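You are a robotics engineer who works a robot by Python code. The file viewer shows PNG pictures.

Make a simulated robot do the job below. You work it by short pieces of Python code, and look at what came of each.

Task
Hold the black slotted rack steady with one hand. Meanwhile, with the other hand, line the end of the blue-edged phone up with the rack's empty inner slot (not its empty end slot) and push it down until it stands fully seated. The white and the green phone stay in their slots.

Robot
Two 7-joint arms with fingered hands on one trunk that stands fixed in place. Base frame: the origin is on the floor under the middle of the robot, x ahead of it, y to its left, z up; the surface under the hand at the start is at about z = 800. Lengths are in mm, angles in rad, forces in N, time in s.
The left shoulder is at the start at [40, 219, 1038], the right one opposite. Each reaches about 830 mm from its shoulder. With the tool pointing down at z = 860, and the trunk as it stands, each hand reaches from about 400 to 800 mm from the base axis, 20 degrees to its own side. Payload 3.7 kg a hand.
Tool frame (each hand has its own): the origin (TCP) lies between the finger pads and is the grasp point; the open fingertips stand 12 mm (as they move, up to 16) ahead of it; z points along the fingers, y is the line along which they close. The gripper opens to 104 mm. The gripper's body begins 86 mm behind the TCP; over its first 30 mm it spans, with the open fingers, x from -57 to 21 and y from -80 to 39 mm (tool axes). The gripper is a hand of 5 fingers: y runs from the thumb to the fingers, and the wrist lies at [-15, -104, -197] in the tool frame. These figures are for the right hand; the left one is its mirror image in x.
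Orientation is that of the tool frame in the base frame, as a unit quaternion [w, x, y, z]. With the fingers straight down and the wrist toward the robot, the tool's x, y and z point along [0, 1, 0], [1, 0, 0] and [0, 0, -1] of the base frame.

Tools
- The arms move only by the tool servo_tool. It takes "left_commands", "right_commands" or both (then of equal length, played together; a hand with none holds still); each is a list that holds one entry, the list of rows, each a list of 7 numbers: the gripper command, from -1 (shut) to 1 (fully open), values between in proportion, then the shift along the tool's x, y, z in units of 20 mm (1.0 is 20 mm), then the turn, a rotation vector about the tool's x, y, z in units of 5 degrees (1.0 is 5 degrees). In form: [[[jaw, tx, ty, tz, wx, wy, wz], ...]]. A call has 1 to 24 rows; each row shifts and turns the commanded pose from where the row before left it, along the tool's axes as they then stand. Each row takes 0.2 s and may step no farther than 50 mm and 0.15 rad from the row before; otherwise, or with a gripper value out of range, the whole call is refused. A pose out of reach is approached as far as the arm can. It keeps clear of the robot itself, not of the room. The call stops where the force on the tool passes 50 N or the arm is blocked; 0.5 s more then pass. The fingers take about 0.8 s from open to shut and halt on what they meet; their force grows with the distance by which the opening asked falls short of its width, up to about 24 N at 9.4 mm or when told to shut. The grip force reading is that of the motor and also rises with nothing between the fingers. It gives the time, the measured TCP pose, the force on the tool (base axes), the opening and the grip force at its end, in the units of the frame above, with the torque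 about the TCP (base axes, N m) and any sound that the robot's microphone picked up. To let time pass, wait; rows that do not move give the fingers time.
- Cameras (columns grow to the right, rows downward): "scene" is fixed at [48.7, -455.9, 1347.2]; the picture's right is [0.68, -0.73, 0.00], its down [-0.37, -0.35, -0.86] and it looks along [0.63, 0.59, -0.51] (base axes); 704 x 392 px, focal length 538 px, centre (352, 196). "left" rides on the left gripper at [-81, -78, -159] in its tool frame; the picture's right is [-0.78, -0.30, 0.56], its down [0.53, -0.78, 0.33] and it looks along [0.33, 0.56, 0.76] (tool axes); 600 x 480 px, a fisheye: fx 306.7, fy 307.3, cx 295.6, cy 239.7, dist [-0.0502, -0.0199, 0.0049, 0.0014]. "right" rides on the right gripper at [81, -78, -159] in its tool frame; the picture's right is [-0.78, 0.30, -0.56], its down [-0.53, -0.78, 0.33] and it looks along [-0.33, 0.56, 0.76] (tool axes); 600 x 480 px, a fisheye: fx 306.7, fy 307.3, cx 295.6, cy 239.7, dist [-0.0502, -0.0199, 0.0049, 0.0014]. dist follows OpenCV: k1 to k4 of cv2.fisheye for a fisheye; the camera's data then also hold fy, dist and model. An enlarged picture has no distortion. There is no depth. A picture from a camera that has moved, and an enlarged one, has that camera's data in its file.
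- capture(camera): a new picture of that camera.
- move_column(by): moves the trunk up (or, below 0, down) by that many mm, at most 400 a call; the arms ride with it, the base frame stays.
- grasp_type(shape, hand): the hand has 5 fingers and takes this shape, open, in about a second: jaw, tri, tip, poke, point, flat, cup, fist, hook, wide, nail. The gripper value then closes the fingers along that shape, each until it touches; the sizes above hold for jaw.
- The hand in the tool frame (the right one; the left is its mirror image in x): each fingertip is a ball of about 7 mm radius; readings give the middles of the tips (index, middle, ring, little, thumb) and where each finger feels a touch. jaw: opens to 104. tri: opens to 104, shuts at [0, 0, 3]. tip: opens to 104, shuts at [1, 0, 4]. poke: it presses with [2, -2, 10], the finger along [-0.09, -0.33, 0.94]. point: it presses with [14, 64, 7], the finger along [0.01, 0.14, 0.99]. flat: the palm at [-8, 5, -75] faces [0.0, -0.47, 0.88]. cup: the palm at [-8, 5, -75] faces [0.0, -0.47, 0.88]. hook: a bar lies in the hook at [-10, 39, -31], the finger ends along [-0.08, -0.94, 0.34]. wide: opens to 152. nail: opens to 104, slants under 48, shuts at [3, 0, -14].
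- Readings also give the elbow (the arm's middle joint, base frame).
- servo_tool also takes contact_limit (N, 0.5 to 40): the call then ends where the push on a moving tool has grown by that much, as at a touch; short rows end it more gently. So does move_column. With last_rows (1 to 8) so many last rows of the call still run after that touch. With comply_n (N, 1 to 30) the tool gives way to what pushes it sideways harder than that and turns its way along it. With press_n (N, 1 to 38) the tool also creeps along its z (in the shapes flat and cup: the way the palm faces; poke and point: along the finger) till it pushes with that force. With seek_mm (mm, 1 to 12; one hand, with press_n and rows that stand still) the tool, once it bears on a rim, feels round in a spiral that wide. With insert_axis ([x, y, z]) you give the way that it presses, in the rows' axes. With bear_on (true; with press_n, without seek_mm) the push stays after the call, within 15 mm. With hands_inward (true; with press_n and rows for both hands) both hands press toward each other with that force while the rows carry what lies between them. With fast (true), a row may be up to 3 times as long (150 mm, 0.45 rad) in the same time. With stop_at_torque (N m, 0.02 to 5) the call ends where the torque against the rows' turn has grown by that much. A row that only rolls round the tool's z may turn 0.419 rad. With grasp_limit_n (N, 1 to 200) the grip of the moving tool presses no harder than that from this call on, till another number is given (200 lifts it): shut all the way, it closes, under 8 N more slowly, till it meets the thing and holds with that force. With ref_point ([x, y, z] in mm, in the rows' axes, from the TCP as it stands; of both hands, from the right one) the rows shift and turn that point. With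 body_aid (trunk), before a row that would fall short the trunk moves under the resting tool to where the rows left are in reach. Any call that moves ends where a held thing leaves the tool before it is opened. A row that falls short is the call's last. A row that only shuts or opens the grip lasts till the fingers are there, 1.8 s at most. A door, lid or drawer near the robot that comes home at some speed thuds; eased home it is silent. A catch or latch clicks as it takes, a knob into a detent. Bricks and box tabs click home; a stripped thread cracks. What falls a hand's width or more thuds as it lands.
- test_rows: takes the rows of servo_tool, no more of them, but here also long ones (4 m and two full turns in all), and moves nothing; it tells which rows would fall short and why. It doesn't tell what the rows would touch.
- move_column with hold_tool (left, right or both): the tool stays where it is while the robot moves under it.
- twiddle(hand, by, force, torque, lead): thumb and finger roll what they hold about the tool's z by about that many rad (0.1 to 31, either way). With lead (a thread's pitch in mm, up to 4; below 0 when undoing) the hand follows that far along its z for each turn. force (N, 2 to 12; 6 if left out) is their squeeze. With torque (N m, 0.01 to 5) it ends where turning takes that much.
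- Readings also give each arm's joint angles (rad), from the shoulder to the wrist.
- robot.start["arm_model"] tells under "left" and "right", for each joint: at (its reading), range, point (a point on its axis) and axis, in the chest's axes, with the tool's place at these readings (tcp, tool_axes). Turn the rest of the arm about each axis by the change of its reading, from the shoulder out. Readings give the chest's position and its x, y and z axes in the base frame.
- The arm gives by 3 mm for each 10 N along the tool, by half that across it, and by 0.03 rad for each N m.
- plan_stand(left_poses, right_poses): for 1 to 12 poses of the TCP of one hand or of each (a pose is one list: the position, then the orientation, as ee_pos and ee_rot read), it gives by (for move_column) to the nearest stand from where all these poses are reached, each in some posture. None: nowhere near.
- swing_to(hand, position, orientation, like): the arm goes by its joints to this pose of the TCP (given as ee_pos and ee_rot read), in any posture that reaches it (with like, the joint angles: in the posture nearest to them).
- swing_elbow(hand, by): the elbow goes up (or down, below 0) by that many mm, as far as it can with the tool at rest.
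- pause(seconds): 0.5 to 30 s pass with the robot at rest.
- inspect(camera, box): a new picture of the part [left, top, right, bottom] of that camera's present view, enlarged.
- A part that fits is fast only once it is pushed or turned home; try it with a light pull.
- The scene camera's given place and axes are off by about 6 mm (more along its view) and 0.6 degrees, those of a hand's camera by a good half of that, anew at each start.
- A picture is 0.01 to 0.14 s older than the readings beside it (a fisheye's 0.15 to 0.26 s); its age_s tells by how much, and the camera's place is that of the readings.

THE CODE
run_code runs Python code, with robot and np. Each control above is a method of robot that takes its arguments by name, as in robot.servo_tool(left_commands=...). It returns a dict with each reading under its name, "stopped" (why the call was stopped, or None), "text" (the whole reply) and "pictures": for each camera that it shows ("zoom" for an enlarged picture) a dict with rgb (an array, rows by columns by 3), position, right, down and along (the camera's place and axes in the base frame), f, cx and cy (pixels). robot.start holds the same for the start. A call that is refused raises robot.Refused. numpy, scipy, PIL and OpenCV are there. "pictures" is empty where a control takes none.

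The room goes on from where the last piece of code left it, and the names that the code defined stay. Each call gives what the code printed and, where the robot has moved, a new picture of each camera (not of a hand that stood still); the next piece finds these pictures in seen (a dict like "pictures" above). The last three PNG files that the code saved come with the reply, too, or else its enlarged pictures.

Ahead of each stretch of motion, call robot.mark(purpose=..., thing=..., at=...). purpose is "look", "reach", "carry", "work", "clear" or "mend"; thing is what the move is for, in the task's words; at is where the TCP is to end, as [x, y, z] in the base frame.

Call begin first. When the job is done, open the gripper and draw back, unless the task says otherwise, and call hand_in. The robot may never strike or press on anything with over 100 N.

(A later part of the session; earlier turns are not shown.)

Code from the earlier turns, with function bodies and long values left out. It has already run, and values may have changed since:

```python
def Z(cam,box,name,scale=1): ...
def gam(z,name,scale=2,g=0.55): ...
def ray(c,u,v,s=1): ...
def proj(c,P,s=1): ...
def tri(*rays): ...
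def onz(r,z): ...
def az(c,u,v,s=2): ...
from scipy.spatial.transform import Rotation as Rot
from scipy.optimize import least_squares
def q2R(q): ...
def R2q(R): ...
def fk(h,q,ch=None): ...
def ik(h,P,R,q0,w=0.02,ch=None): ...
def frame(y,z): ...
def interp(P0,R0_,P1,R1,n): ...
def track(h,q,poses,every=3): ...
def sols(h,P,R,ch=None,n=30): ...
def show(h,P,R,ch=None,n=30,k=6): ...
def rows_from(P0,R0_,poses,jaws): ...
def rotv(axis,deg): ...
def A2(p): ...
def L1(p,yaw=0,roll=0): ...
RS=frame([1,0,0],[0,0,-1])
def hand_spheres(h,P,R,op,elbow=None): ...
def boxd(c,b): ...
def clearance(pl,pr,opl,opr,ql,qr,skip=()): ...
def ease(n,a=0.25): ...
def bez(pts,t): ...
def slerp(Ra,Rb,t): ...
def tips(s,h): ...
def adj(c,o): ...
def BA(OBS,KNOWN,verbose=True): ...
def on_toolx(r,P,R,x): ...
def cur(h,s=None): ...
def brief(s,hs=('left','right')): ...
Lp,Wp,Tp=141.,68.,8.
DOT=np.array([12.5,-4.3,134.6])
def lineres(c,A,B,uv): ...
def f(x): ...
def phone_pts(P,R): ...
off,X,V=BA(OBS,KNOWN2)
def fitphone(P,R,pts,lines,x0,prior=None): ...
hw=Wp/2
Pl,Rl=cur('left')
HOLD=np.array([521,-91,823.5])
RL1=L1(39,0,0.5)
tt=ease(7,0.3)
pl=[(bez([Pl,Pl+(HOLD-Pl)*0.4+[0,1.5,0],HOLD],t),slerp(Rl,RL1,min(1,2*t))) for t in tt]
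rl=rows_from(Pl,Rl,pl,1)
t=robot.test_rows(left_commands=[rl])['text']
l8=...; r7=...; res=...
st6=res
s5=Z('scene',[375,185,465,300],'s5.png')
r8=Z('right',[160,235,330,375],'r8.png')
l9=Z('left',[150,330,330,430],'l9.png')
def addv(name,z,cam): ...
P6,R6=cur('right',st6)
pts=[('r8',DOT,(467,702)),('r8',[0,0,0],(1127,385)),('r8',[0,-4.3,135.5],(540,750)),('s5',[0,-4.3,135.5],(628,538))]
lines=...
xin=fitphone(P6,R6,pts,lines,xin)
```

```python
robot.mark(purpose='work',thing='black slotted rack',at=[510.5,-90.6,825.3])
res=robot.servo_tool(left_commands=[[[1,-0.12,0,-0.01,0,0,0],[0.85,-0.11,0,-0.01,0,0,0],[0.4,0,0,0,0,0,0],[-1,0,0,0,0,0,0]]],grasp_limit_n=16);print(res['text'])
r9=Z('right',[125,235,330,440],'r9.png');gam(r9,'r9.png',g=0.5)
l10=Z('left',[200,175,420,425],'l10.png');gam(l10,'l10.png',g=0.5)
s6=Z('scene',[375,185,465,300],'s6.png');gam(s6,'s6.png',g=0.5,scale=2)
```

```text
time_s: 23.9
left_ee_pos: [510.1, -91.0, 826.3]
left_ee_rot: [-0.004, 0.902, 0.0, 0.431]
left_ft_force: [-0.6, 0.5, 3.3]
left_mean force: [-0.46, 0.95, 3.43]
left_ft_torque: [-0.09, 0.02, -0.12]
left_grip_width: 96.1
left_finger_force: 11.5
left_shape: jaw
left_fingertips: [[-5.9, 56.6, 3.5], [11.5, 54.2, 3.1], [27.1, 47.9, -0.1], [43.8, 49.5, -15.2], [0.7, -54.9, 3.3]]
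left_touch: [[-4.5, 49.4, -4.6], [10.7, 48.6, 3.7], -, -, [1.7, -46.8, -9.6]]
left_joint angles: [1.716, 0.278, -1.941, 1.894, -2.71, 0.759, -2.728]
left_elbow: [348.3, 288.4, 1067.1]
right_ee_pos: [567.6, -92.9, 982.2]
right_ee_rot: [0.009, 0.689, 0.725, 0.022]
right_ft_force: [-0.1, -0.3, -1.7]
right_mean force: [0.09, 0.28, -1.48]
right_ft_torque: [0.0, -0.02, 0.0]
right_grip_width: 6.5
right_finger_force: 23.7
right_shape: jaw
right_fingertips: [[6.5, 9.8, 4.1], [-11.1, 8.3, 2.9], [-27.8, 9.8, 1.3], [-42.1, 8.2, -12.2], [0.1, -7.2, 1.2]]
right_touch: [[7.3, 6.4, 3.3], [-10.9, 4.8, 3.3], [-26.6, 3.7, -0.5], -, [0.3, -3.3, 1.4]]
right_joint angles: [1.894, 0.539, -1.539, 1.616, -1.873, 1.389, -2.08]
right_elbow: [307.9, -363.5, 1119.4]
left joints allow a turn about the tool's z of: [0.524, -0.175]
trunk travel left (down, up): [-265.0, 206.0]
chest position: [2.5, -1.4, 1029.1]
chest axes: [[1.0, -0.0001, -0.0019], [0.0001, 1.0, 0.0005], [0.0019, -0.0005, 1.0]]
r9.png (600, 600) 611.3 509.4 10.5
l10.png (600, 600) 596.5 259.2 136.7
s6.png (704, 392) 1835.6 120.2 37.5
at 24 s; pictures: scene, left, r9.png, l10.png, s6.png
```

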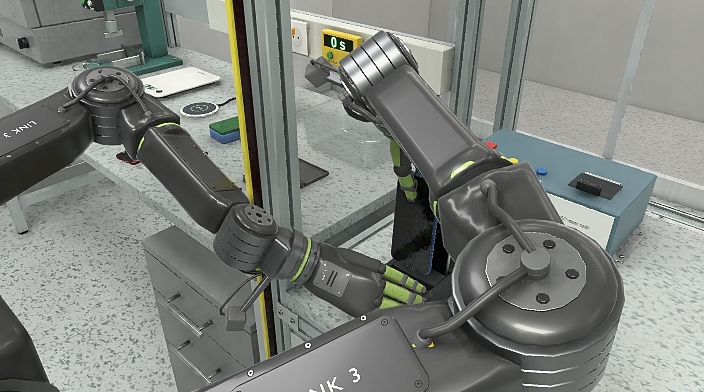

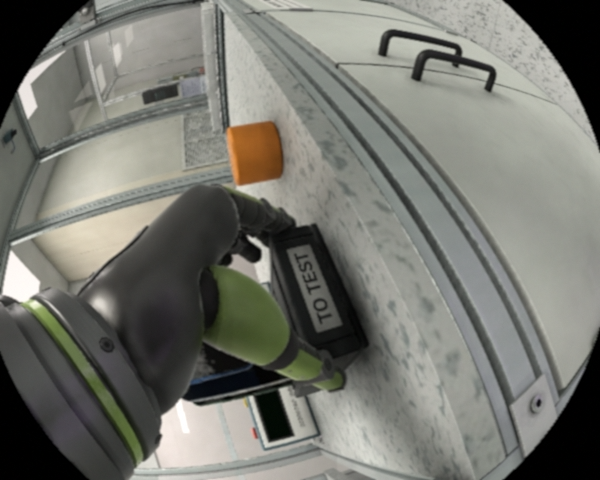

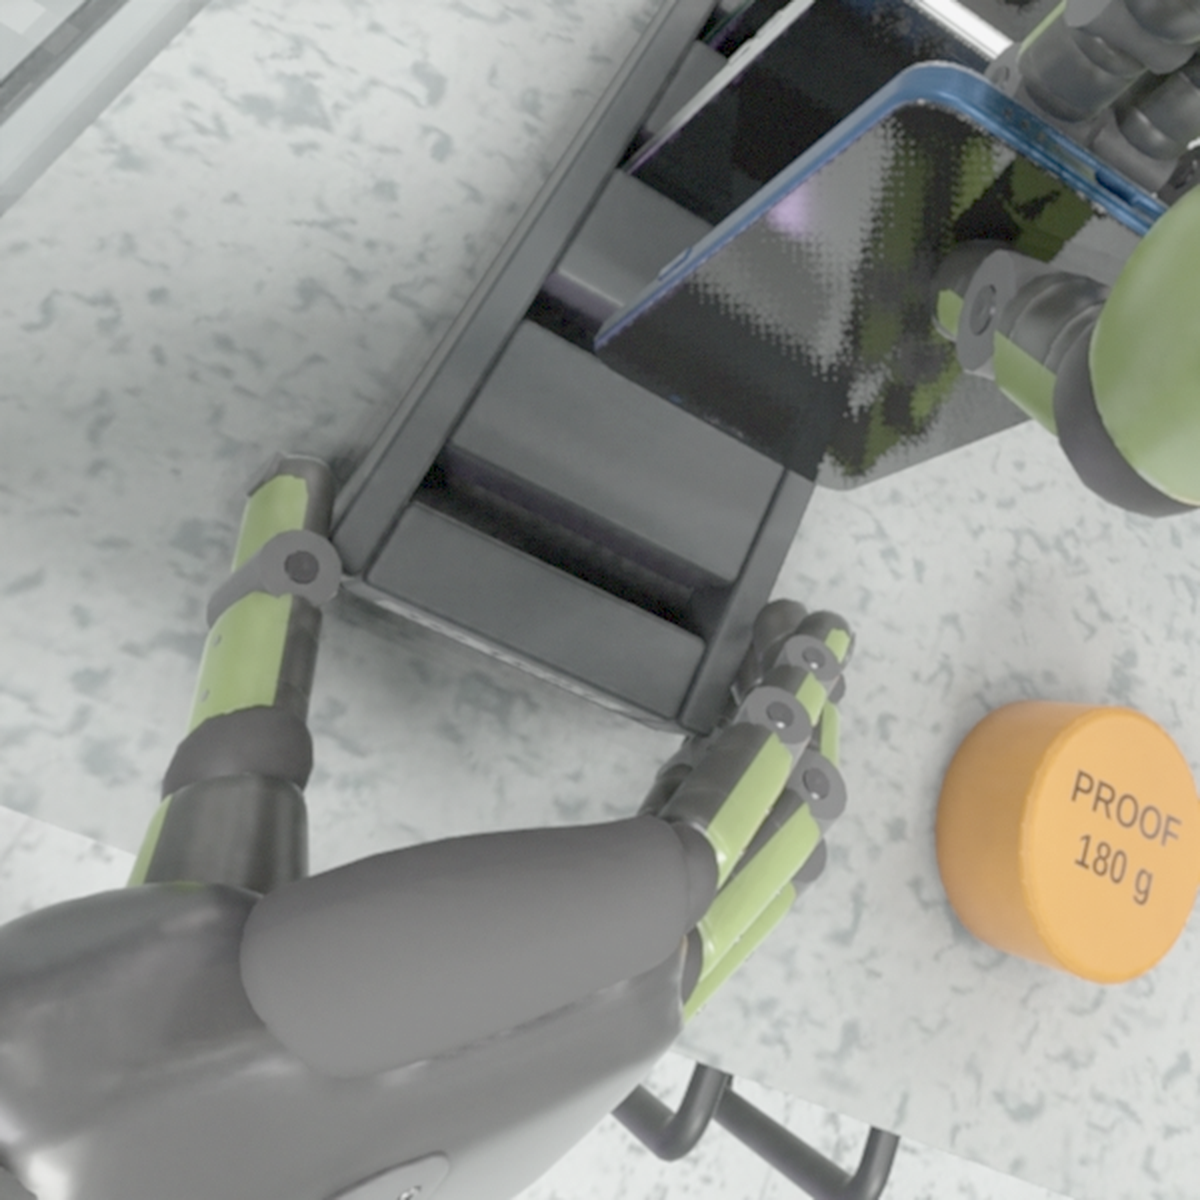

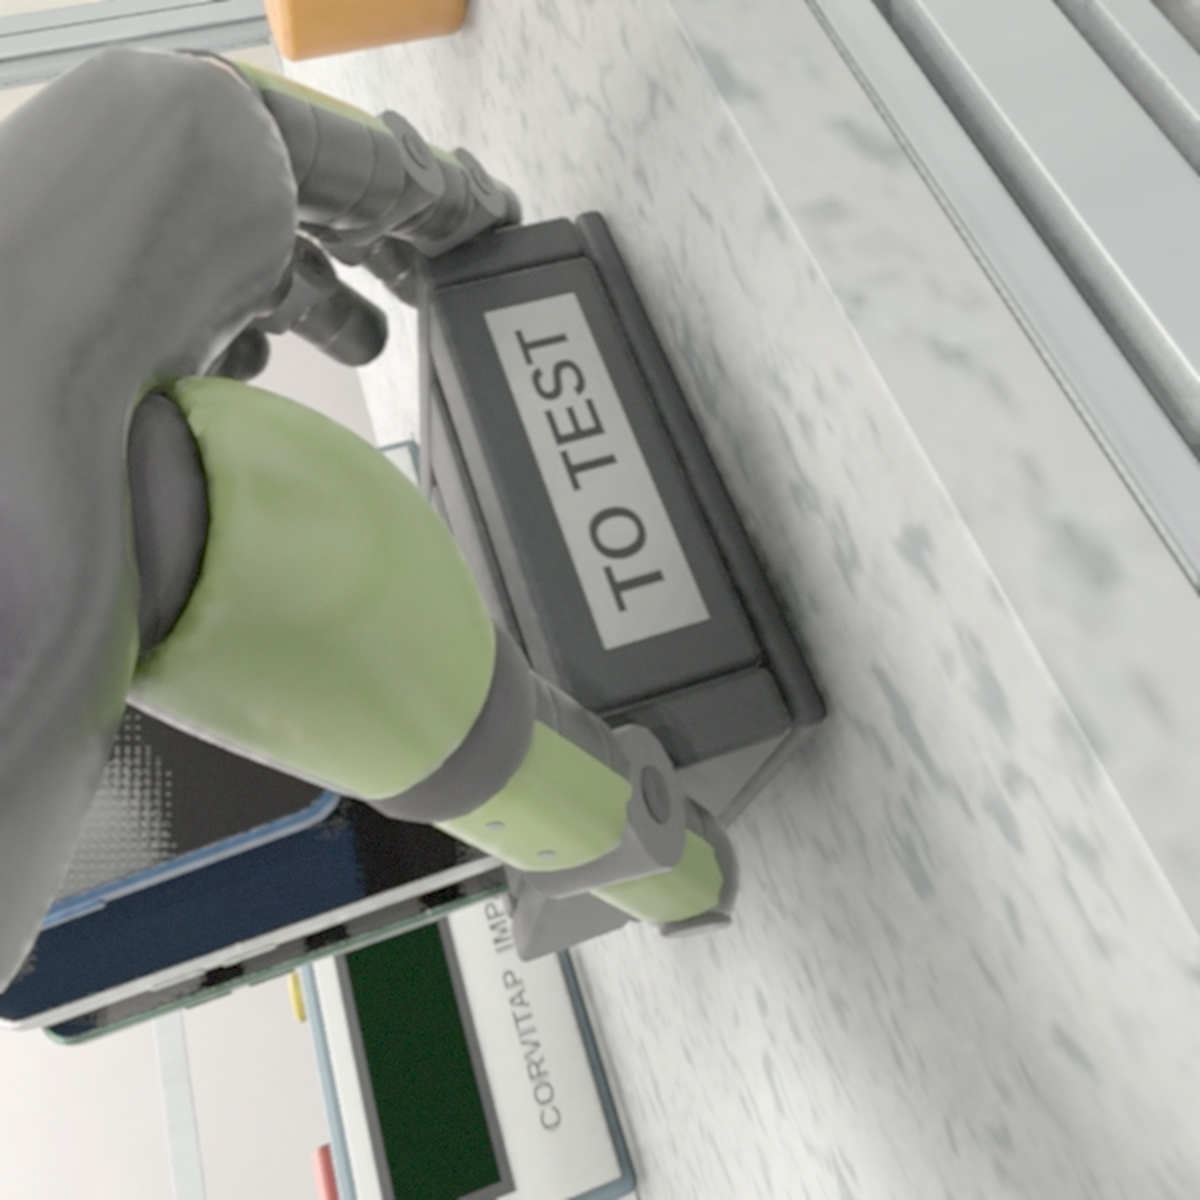

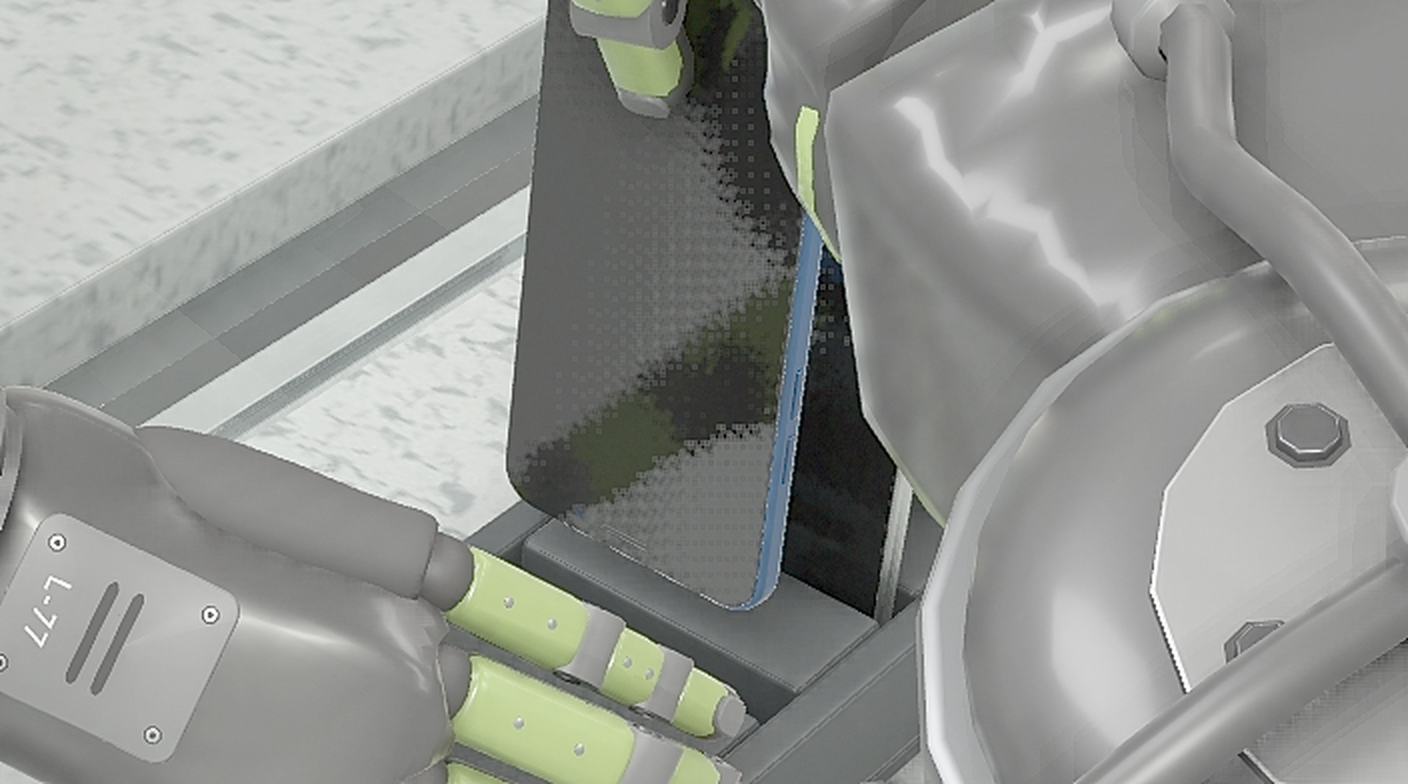

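```python
st7=res
addv('s6',s6,'scene');addv('r9',r9,'right');addv('l10',l10,'left')
print('r9',[onz(ray(V['r9'],*p,2),836)[:2] for p in [(525,317),(785,466),(557,271),(615,167),(411,500),(707,640)]])
print('s6 d2',[onz(ray(V['s6'],*p,2),836)[:2] for p in [(523,540),(795,689),(878,623)]])
P7,R7=cur('right',st7)
pts=[('r9',DOT,(693,402)),('r9',[0,0,0],(1124,190)),('s6',[0,-4.3,135.5],(624,540))]
lines=[('s6',[hw-0.7,-3,10],[hw-0.7,-3,130],[(544,20),(526,240),(508,440)]),
('s6',[-hw,0,10],[-hw,0,130],[(812,235),(794,380),(769,570)]),
('r9',[hw,0,10],[hw,0,130],[(885,103),(760,205),(620,322)]),
('r9',[-hw+0.7,-3,10],[-hw+0.7,-3,130],[(870,484),(1030,421)]),
('r9',[-20,0,0],[20,0,0],[(1008,108),(1040,131)]),
('l10',[hw,0,10],[hw,0,130],[(120,892),(290,824)]),
('s6',[-20,-3,Lp-0.7],[20,-3,Lp-0.7],[(560,520),(715,603)])]
xin=fitphone(P7,R7,pts,lines,xin)
Pin,Rin=xin[:3],Rot.from_rotvec(xin[3:6]).as_matrix();tipL=Pin+Rin@[0,0,Lp]
Rf=RS@Rin.T;F0=P7+R7@tipL;F1=np.array([569.5,-90.8,845.])
tt=ease(7,0.3)
pr=[]
for t in tt:
    Rt=slerp(R7,Rf,min(1,t*1.2));Ft=bez([F0,[F1[0],F1[1],865],F1],t);pr.append((Ft-Rt@tipL,Rt))
print(pr[-1][0])
ql,qr=clearance([cur('left')]*7,pr,[96]*7,[8]*7,np.array(res['left_joint angles']),np.array(res['right_joint angles']),skip=('blue','rack'))
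rr=rows_from(P7,R7,pr,-1)
print(robot.test_rows(right_commands=[rr])['text'])
```

```text
r9 [array([563.4, -54.6]), array([ 562.3, -129. ]), array([576.4, -55.3]), array([606.5, -53.8]), array([519.2, -54.7]), array([ 520. , -128.8])]
s6 d2 [array([578. , -53.7]), array([ 577.5, -128.1]), array([ 607.7, -128.5])]
in hand [ -3.2   2.2 -27.9] [ 7.8 -2.1  3.6] res [-14.5  -1.7  -0.5  -0.3  -1.8  -3.6   2.4  -0.2  -1.    2.2   0.9   0.7
  -1.5  -0.7  -1.8   1.6   1.7   1.1   0.5   6.1   0.8   0.2  -1.7  -0.3
   0.3   0.4]
top [ 568.8  -96.5 1010.1] bottom [555.8 -99.2 869.8] corners [556.1 -65.7 869.1] [ 555.5 -132.7  870.4] err deg [-1.1  5.3 -0.6]
[570.9 -86.6 958.1]
{('L', 'post'): (21, 'wrist', 0), ('L', 'side'): (60, 'wrist', 0), ('L', 'table'): (12, 'finger', 0), ('L', 'proof'): (54, 'finger', 6), ('R', 'post'): (38, 'cam', 3), ('R', 'side'): (44, 'cam', 3), ('R', 'white'): (16, 'finger', 6)}
every row is in reach
right fingertips at the last pose, as now bent (base frame): [[581.0, -79.0, 957.0], [581.0, -97.0, 957.0], [581.0, -114.0, 959.0], [580.0, -129.0, 971.0], [564.0, -87.0, 957.0]]
at 24 s; pictures: scene
```

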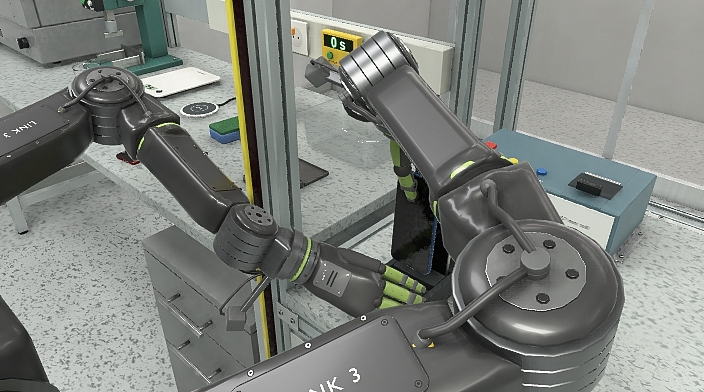

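```python
F1=np.array([570,-91.3,845.])
pr=[]
for t in tt:
    Rt=slerp(R7,Rf,min(1,t*1.2));Ft=bez([F0,[F1[0],F1[1],865],F1],t);pr.append((Ft-Rt@tipL,Rt))
rr=rows_from(P7,R7,pr,-1)
robot.mark(purpose='carry',thing='blue-edged phone',at=pr[-1][0].tolist())
res=robot.servo_tool(right_commands=[rr]);print(res['text']);st8=res
r10=Z('right',[160,235,330,395],'r10.png');gam(r10,'r10.png',g=0.5)
l11=Z('left',[150,300,330,430],'l11.png');gam(l11,'l11.png',g=0.5)
s7=Z('scene',[375,190,465,305],'s7.png');gam(s7,'s7.png',g=0.5,scale=2)
```

```text
time_s: 25.9
left_ee_pos: [510.5, -90.9, 826.1]
left_ee_rot: [-0.004, 0.902, 0.0, 0.431]
left_ft_force: [0.0, 0.7, 3.3]
left_ft_torque: [-0.02, -0.01, -0.09]
left_grip_width: 93.5
left_finger_force: 15.7
left_shape: jaw
left_fingertips: [[-6.1, 54.0, 2.7], [11.5, 54.2, 3.1], [27.1, 47.9, -0.1], [43.8, 49.5, -15.2], [1.3, -54.8, 2.8]]
left_touch: [[-6.5, 49.0, -4.2], [11.0, 48.7, 4.0], -, -, [-0.6, -46.1, -11.7]]
left_joint angles: [1.714, 0.279, -1.941, 1.894, -2.712, 0.757, -2.728]
left_elbow: [346.0, 289.4, 1067.1]
right_ee_pos: [570.8, -85.9, 957.7]
right_ee_rot: [0.035, 0.683, 0.727, 0.061]
right_ft_force: [-0.2, 0.4, -1.6]
right_ft_torque: [0.0, -0.01, 0.03]
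right_grip_width: 6.8
right_finger_force: 24.4
right_shape: jaw
right_fingertips: [[3.9, 10.0, 2.3], [-11.1, 8.3, 2.9], [-27.8, 9.8, 1.3], [-42.1, 8.2, -12.2], [0.1, -7.2, 1.2]]
right_touch: [[4.6, 6.2, 3.3], [-10.6, 3.1, 3.1], [-27.0, 2.9, 0.1], -, [-0.5, -2.7, 1.4]]
right_joint angles: [1.843, 0.576, -1.567, 1.724, -2.016, 1.309, -1.974]
right_elbow: [308.6, -376.4, 1105.3]
right joints allow a turn about the tool's z of: [2.094, -0.698]
trunk travel left (down, up): [-265.0, 206.0]
chest position: [2.7, -1.4, 1029.1]
chest axes: [[1.0, 0.0, -0.0021], [0.0, 1.0, 0.0005], [0.0021, -0.0005, 1.0]]
r10.png (600, 600) 895.6 487.4 28.7
l11.png (600, 600) 772.5 496.5 -101.4
s7.png (704, 392) 1835.6 120.2 20.5
at 26 s; pictures: scene, right, r10.png, l11.png, s7.png
```

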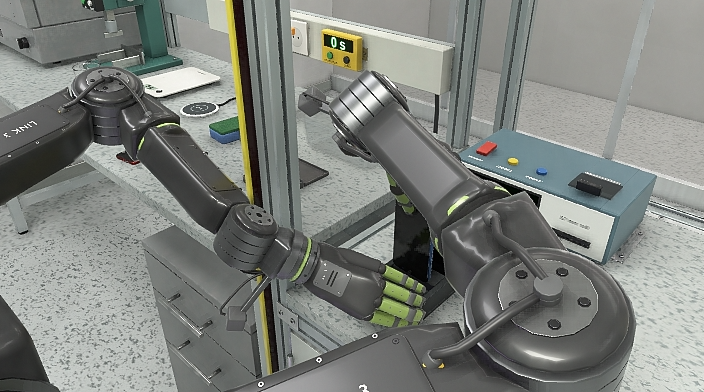

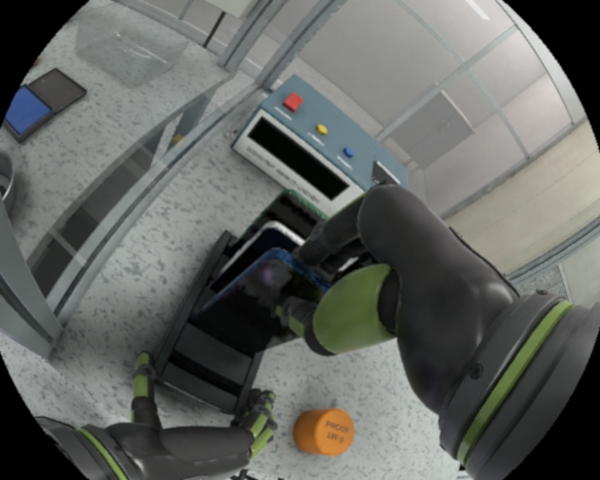

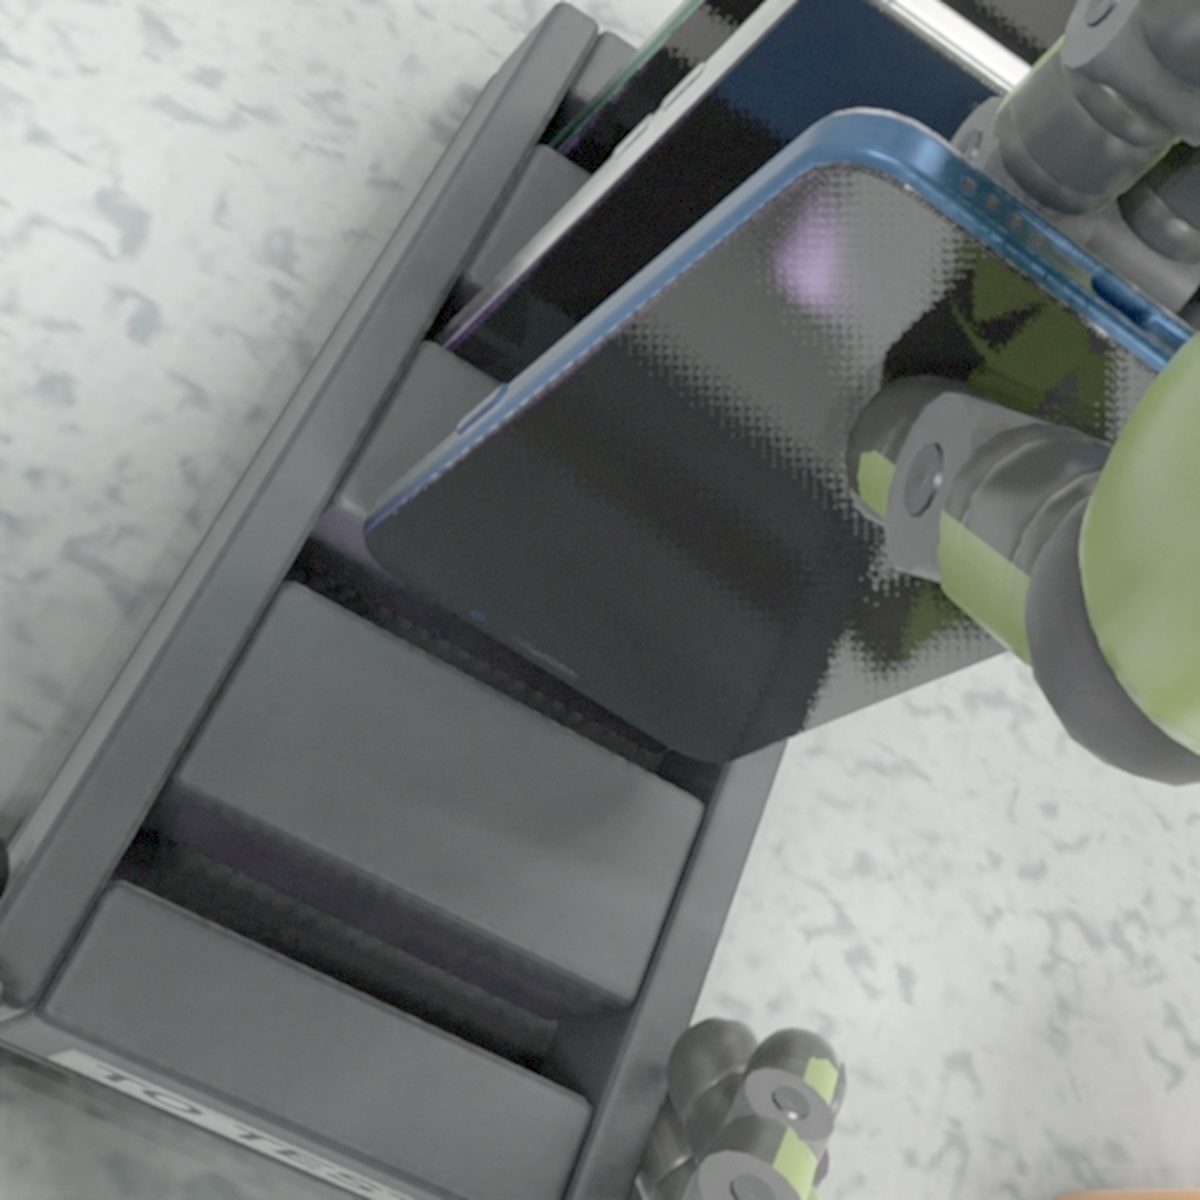

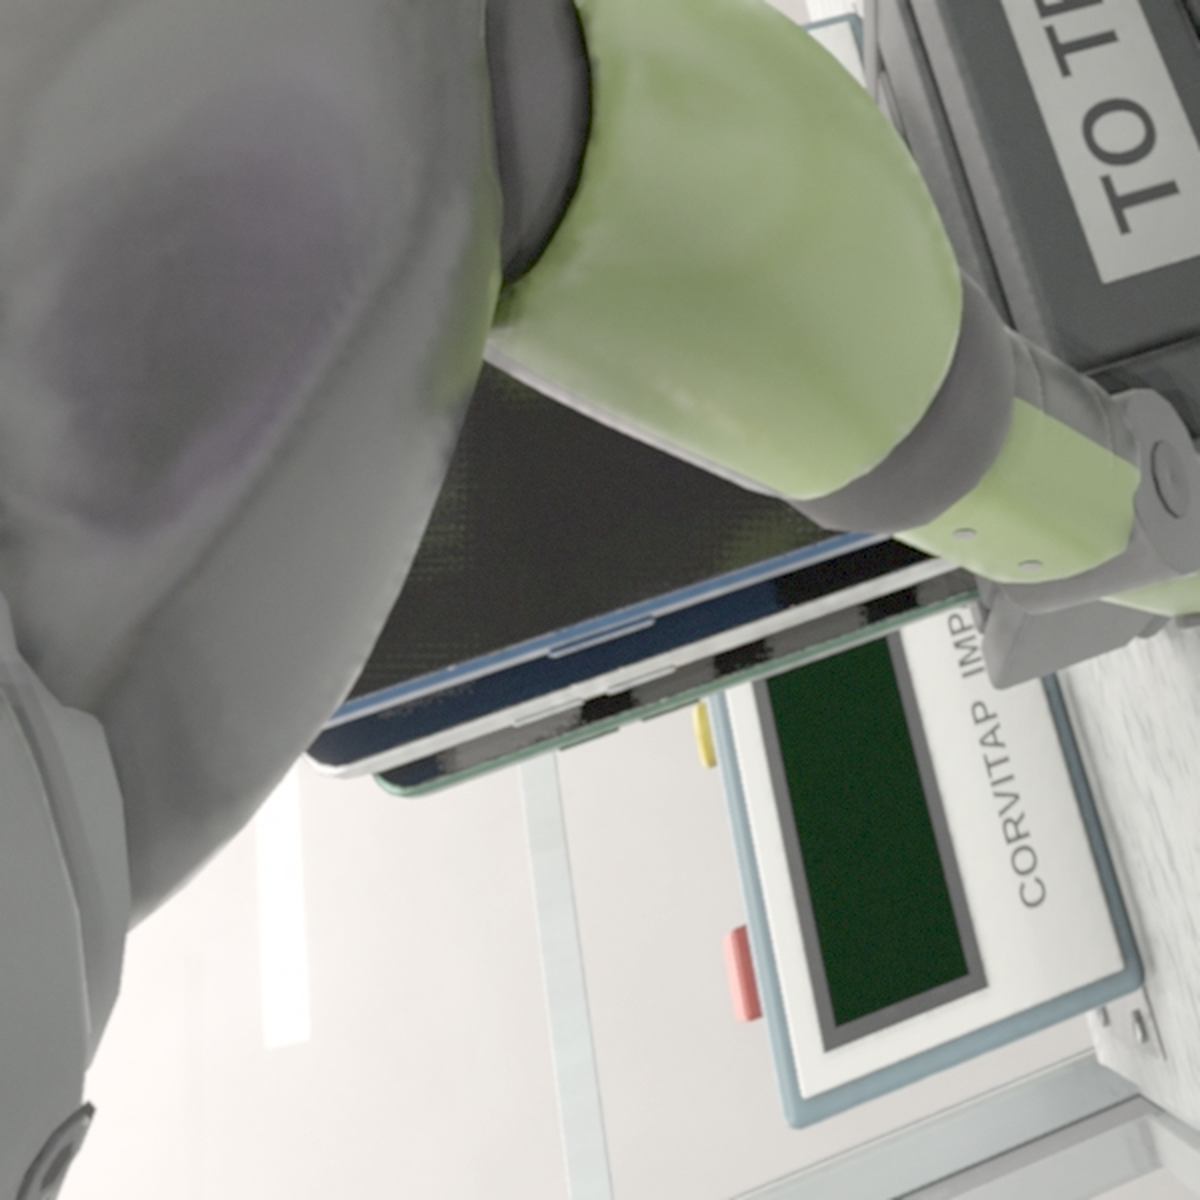

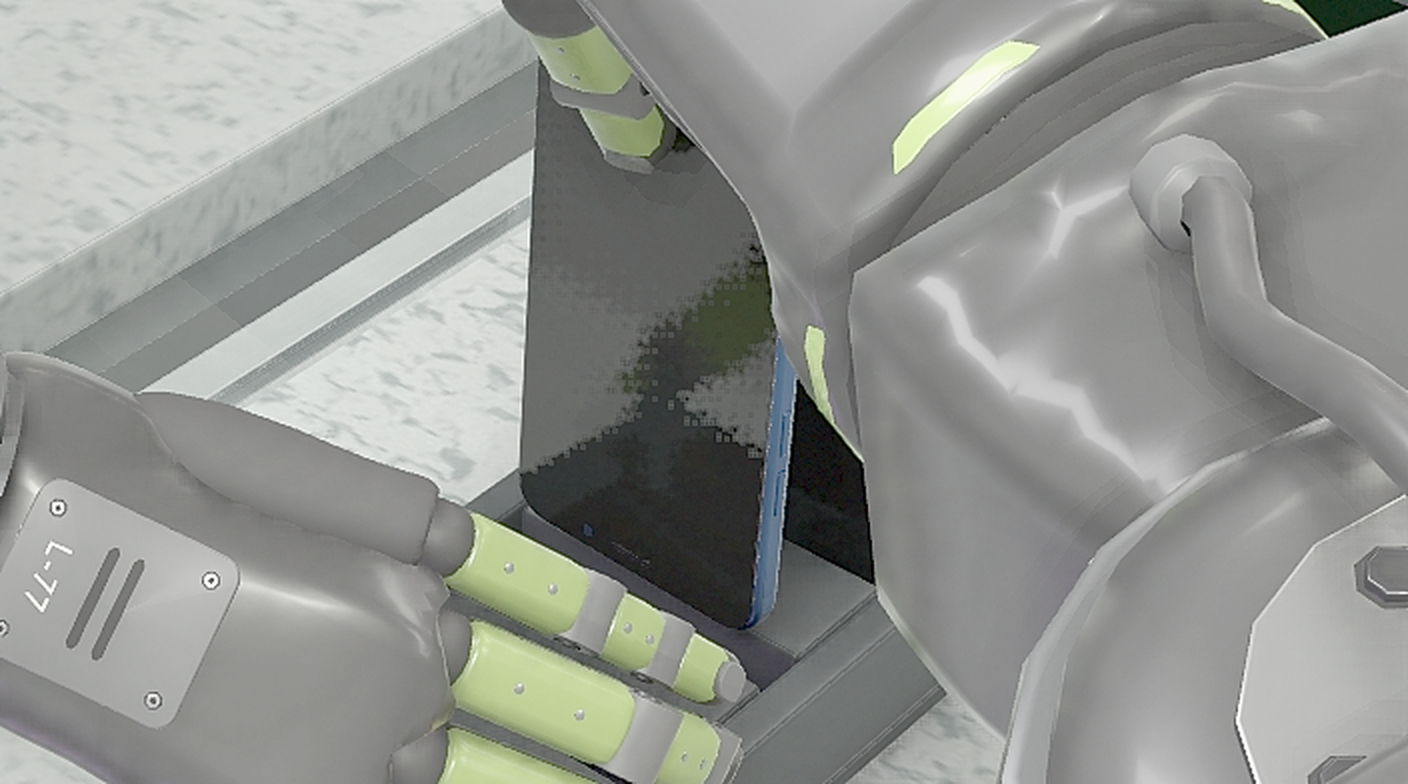

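```python
addv('s7',s7,'scene');addv('r10',r10,'right');addv('l11',l11,'left')
print('r10',[onz(ray(V['r10'],*p,2),836)[:2] for p in [(287,579),(708,804),(336,502),(426,339),(113,880),(594,1102)]])
print('s7',[onz(ray(V['s7'],*p,2),836)[:2] for p in [(523,508),(795,656),(876,590),(757,688)]])
print('dot',tri(ray(V['r10'],478,617,2),ray(V['s7'],588,529,2)),'speaker',tri(ray(V['r10'],549,662,2),ray(V['s7'],630,554,2)))
P8,R8=cur('right',st8)
pts=[('r10',DOT,(478,617)),('r10',[0,0,0],(1122,297)),('s7',DOT,(588,529)),('s7',[0,-4.3,135.5],(630,554)),('r10',[0,-4.3,135.5],(549,662))]
lines=[('s7',[hw-0.7,-3,10],[hw-0.7,-3,130],[(539,80),(529,270),(520,460)]),
('s7',[-hw,0,10],[-hw,0,130],[(787,385),(765,590)]),
('r10',[hw,0,10],[hw,0,130],[(780,175),(600,325),(400,500)]),
('r10',[-hw+0.7,-3,10],[-hw+0.7,-3,130],[(820,727),(1000,654)]),
('r10',[-20,0,0],[20,0,0],[(969,185),(1013,219)]),
('l11',[hw,0,10],[hw,0,130],[(350,713),(500,660),(850,543)]),
('s7',[-20,-3,Lp-0.7],[20,-3,Lp-0.7],[(560,527),(720,621)]),
('r10',[-20,-3,Lp-0.7],[20,-3,Lp-0.7],[(430,601),(660,739)])]
xin=fitphone(P8,R8,pts,lines,xin)
```

```text
r10 [array([561.7, -53. ]), array([ 562.3, -127.5]), array([575. , -53.5]), array([605.4, -52.8]), array([518. , -53.3]), array([ 518.9, -127.1])]
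s7 [array([577.4, -54.1]), array([ 577.2, -128.3]), array([ 607.1, -128.4]), array([ 563.4, -128.5])]
dot (array([566.6, -78.8, 848.7]), [1.3, 1.3]) speaker (array([565.6, -91.2, 849.3]), [1.2, 1.2])
in hand [ -4.3   4.  -24.3] [ 8.5 -2.7  6.4] res [ 6.5  0.2  3.3  4.7 -5.2  8.5 -3.4 12.7  3.2  0.3 -0.6 -0.5 -1.4 -1.4
  1.  -2.2  1.3 -1.2  0.7 -1.  -0.1 -1.  -1.  -2.5  0.2 12.1 12.4 -7.8
 -3.7 -0.8  1.2  2.4]
top [571.8 -91.  982.1] bottom [569.9 -91.9 841.1] corners [571.6 -58.4 840.9] [ 568.2 -125.3  841.4] err deg [-0.4  0.8 -2.9]
at 26 s; pictures: none, as the robot has not moved
```

```python
# register the hand view on the rack corners as the scene camera sees them
RK=[((563.3,-54.1,836),(287,579)),((563.4,-128.4,836),(708,804)),((607.1,-54.1,836),(426,339)),((519.6,-54.1,836),(113,880)),((519.7,-128.4,836),(594,1102))]
base=V['r10']
def f(o):
    c=adj(base,o);return np.r_[np.concatenate([proj(c,P,2)-uv for P,uv in RK])/2,o[:3]/1.0,o[3:]/0.003]
s=least_squares(f,np.zeros(6));print(s.x[:3],np.degrees(s.x[3:]),s.fun[:10]*2);V['r10']=adj(base,s.x)
print('dot',tri(ray(V['r10'],478,617,2),ray(V['s7'],588,529,2)),'speaker',tri(ray(V['r10'],549,662,2),ray(V['s7'],630,554,2)))
def f(x):
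    Rp=Rot.from_rotvec(x[3:6]).as_matrix()@RS;Pb=x[:3];h=x[6];e=x[7];W=lambda p:Pb+Rp@np.array(p,float)
    r=[]
    for v,p,uv in [('r10',[12.3,-4.2,-e],(478,617)),('s7',[12.3,-4.2,-e],(588,529)),('s7',[0,-4.2,-e+0.5],(630,554)),('r10',[0,-4.2,-e+0.5],(549,662)),('r10',[0,0,-134.8-e],(1122,297))]: r+=list(proj(V[v],W(p),2)-uv)
    for v,a,b,uvs in [('s7',[h-0.7,-3,-130],[h-0.7,-3,-10],[(539,80),(529,270),(520,460)]),('s7',[-h,0,-130],[-h,0,-10],[(787,385),(765,590)]),
      ('r10',[h,0,-130],[h,0,-10],[(780,175),(600,325),(400,500)]),('r10',[-h+0.7,-3,-130],[-h+0.7,-3,-10],[(820,727),(1000,654)]),
      ('r10',[-20,0,-134.8-e],[20,0,-134.8-e],[(969,185),(1013,219)]),
      ('s7',[-20,-3,-0.7],[20,-3,-0.7],[(560,527),(720,621)]),('r10',[-20,-3.5,-1],[20,-3.5,-1],[(430,601),(660,739)])]:
        for uv in uvs: r.append(lineres(V[v],W(a),W(b),uv))
    return np.r_[r,(h-33.5)/0.7,(e-6.5)/1.5]
s=least_squares(f,[570,-91,843,0,0,0,33.5,6.5],loss='soft_l1',f_scale=2);print('bottom',s.x[:3],'deg',np.degrees(s.x[3:6]),s.x[6:],s.fun)
fitb=s.x
```

```text
[ 0.9 -0.5  0.3] [-0.   0.2  0.2] [ 0.5 -0.6 -2.  -0.2  0.8  0.   0.4 -2.2  0.7  2.9]
dot (array([567.1, -79.3, 849.2]), [0.5, 0.5]) speaker (array([566. , -91.7, 849.8]), [0.4, 0.4])
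bottom [569.9 -92.  844.3] deg [-0.5  0.5 -2.9] [33.1  5.4] [ 3.5  2.  -3.1  0.9 -1.7  3.1  0.9  0.8  2.7  3.6 -0.7  0.4  0.5 -3.5
  0.1 -3.4  0.5 -1.4 -0.6 -2.3  0.2 -0.9  1.8  1.4 -4.  -1.2 -0.5 -0.7]
at 26 s; pictures: none, as the robot has not moved
```

```python
P,R=cur('right');Fb=fitb[:3].copy();tipT=R.T@(Fb-P)
Rn=Rot.from_rotvec(-fitb[3:6]*0.9).as_matrix()@R
zs=[843.5,842,839,835,831,826,821,816,812,809,806.5,804]
pr=[]
for i,z in enumerate(zs):
    t=min(1,(i+1)/2);Rt=slerp(R,Rn,t);Ft=np.array([Fb[0]+(570.3-Fb[0])*t,Fb[1]+(-91.3-Fb[1])*t,z]);pr.append((Ft-Rt@tipT,Rt))
rr=rows_from(P,R,pr,-1)
t=robot.test_rows(right_commands=[rr])['text'];print(t)
if 'every row is in reach' in t:
    robot.mark(purpose='work',thing='blue-edged phone',at=(pr[-1][0]+[0,0,4]).tolist())
    res=robot.servo_tool(right_commands=[rr],contact_limit=6);print(res['text']);st9=res
    P,R=cur('right');print('bottom by hand',P+R@tipT)
    r11=Z('right',[160,235,330,395],'r11.png');gam(r11,'r11.png',g=0.5)
    l12=Z('left',[150,300,330,430],'l12.png');gam(l12,'l12.png',g=0.5)
    s8=Z('scene',[375,190,465,305],'s8.png');gam(s8,'s8.png',g=0.5,scale=2)
```

```text
every row is in reach
right fingertips at the last pose, as now bent (base frame): [[580.0, -83.0, 918.0], [581.0, -98.0, 917.0], [583.0, -115.0, 918.0], [581.0, -129.0, 930.0], [564.0, -88.0, 917.0]]
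time_s: 28.6
left_ee_pos: [510.3, -90.9, 826.0]
left_ee_rot: [-0.003, 0.902, 0.0, 0.431]
left_ft_force: [0.3, 0.7, 2.1]
left_ft_torque: [-0.1, 0.01, -0.09]
left_grip_width: 93.6
left_finger_force: 15.4
left_shape: jaw
left_fingertips: [[-6.1, 54.0, 2.7], [11.5, 54.2, 3.1], [27.1, 47.9, -0.1], [43.8, 49.5, -15.2], [1.3, -54.8, 2.8]]
left_touch: [[-6.8, 49.3, -5.1], [10.1, 48.8, 4.2], -, -, [1.0, -46.4, -10.8]]
left_joint angles: [1.712, 0.279, -1.941, 1.894, -2.714, 0.756, -2.726]
left_elbow: [349.3, 288.8, 1067.1]
right_ee_pos: [571.4, -88.5, 922.5]
right_ee_rot: [0.033, 0.668, 0.741, 0.067]
right_ft_force: [-0.4, 0.0, 4.0]
right_ft_torque: [0.0, -0.01, 0.04]
right_grip_width: 6.9
right_finger_force: 23.6
right_shape: jaw
right_fingertips: [[3.9, 10.0, 2.3], [-11.1, 8.3, 2.9], [-28.0, 10.0, -0.3], [-42.1, 8.2, -12.2], [0.1, -7.2, 1.2]]
right_touch: [[4.9, 6.4, 3.0], [-10.6, 4.0, 3.4], [-26.8, 2.7, 0.0], -, [0.2, -3.6, 2.4]]
right_joint angles: [1.772, 0.607, -1.593, 1.77, -2.089, 1.232, -1.962]
right_elbow: [304.9, -384.7, 1081.2]
right joints allow a turn about the tool's z of: [2.269, -0.698]
trunk travel left (down, up): [-265.0, 206.0]
chest position: [1.6, -0.7, 1028.6]
chest axes: [[1.0, 0.0, -0.0014], [0.0, 1.0, 0.0005], [0.0014, -0.0005, 1.0]]
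bottom by hand [571.5 -93.7 809.1]
r11.png (600, 600) 895.6 487.4 28.7
l12.png (600, 600) 772.5 496.5 -101.4
s8.png (704, 392) 1835.6 120.2 20.5
at 29 s; pictures: scene, right, r11.png, l12.png, s8.png
```

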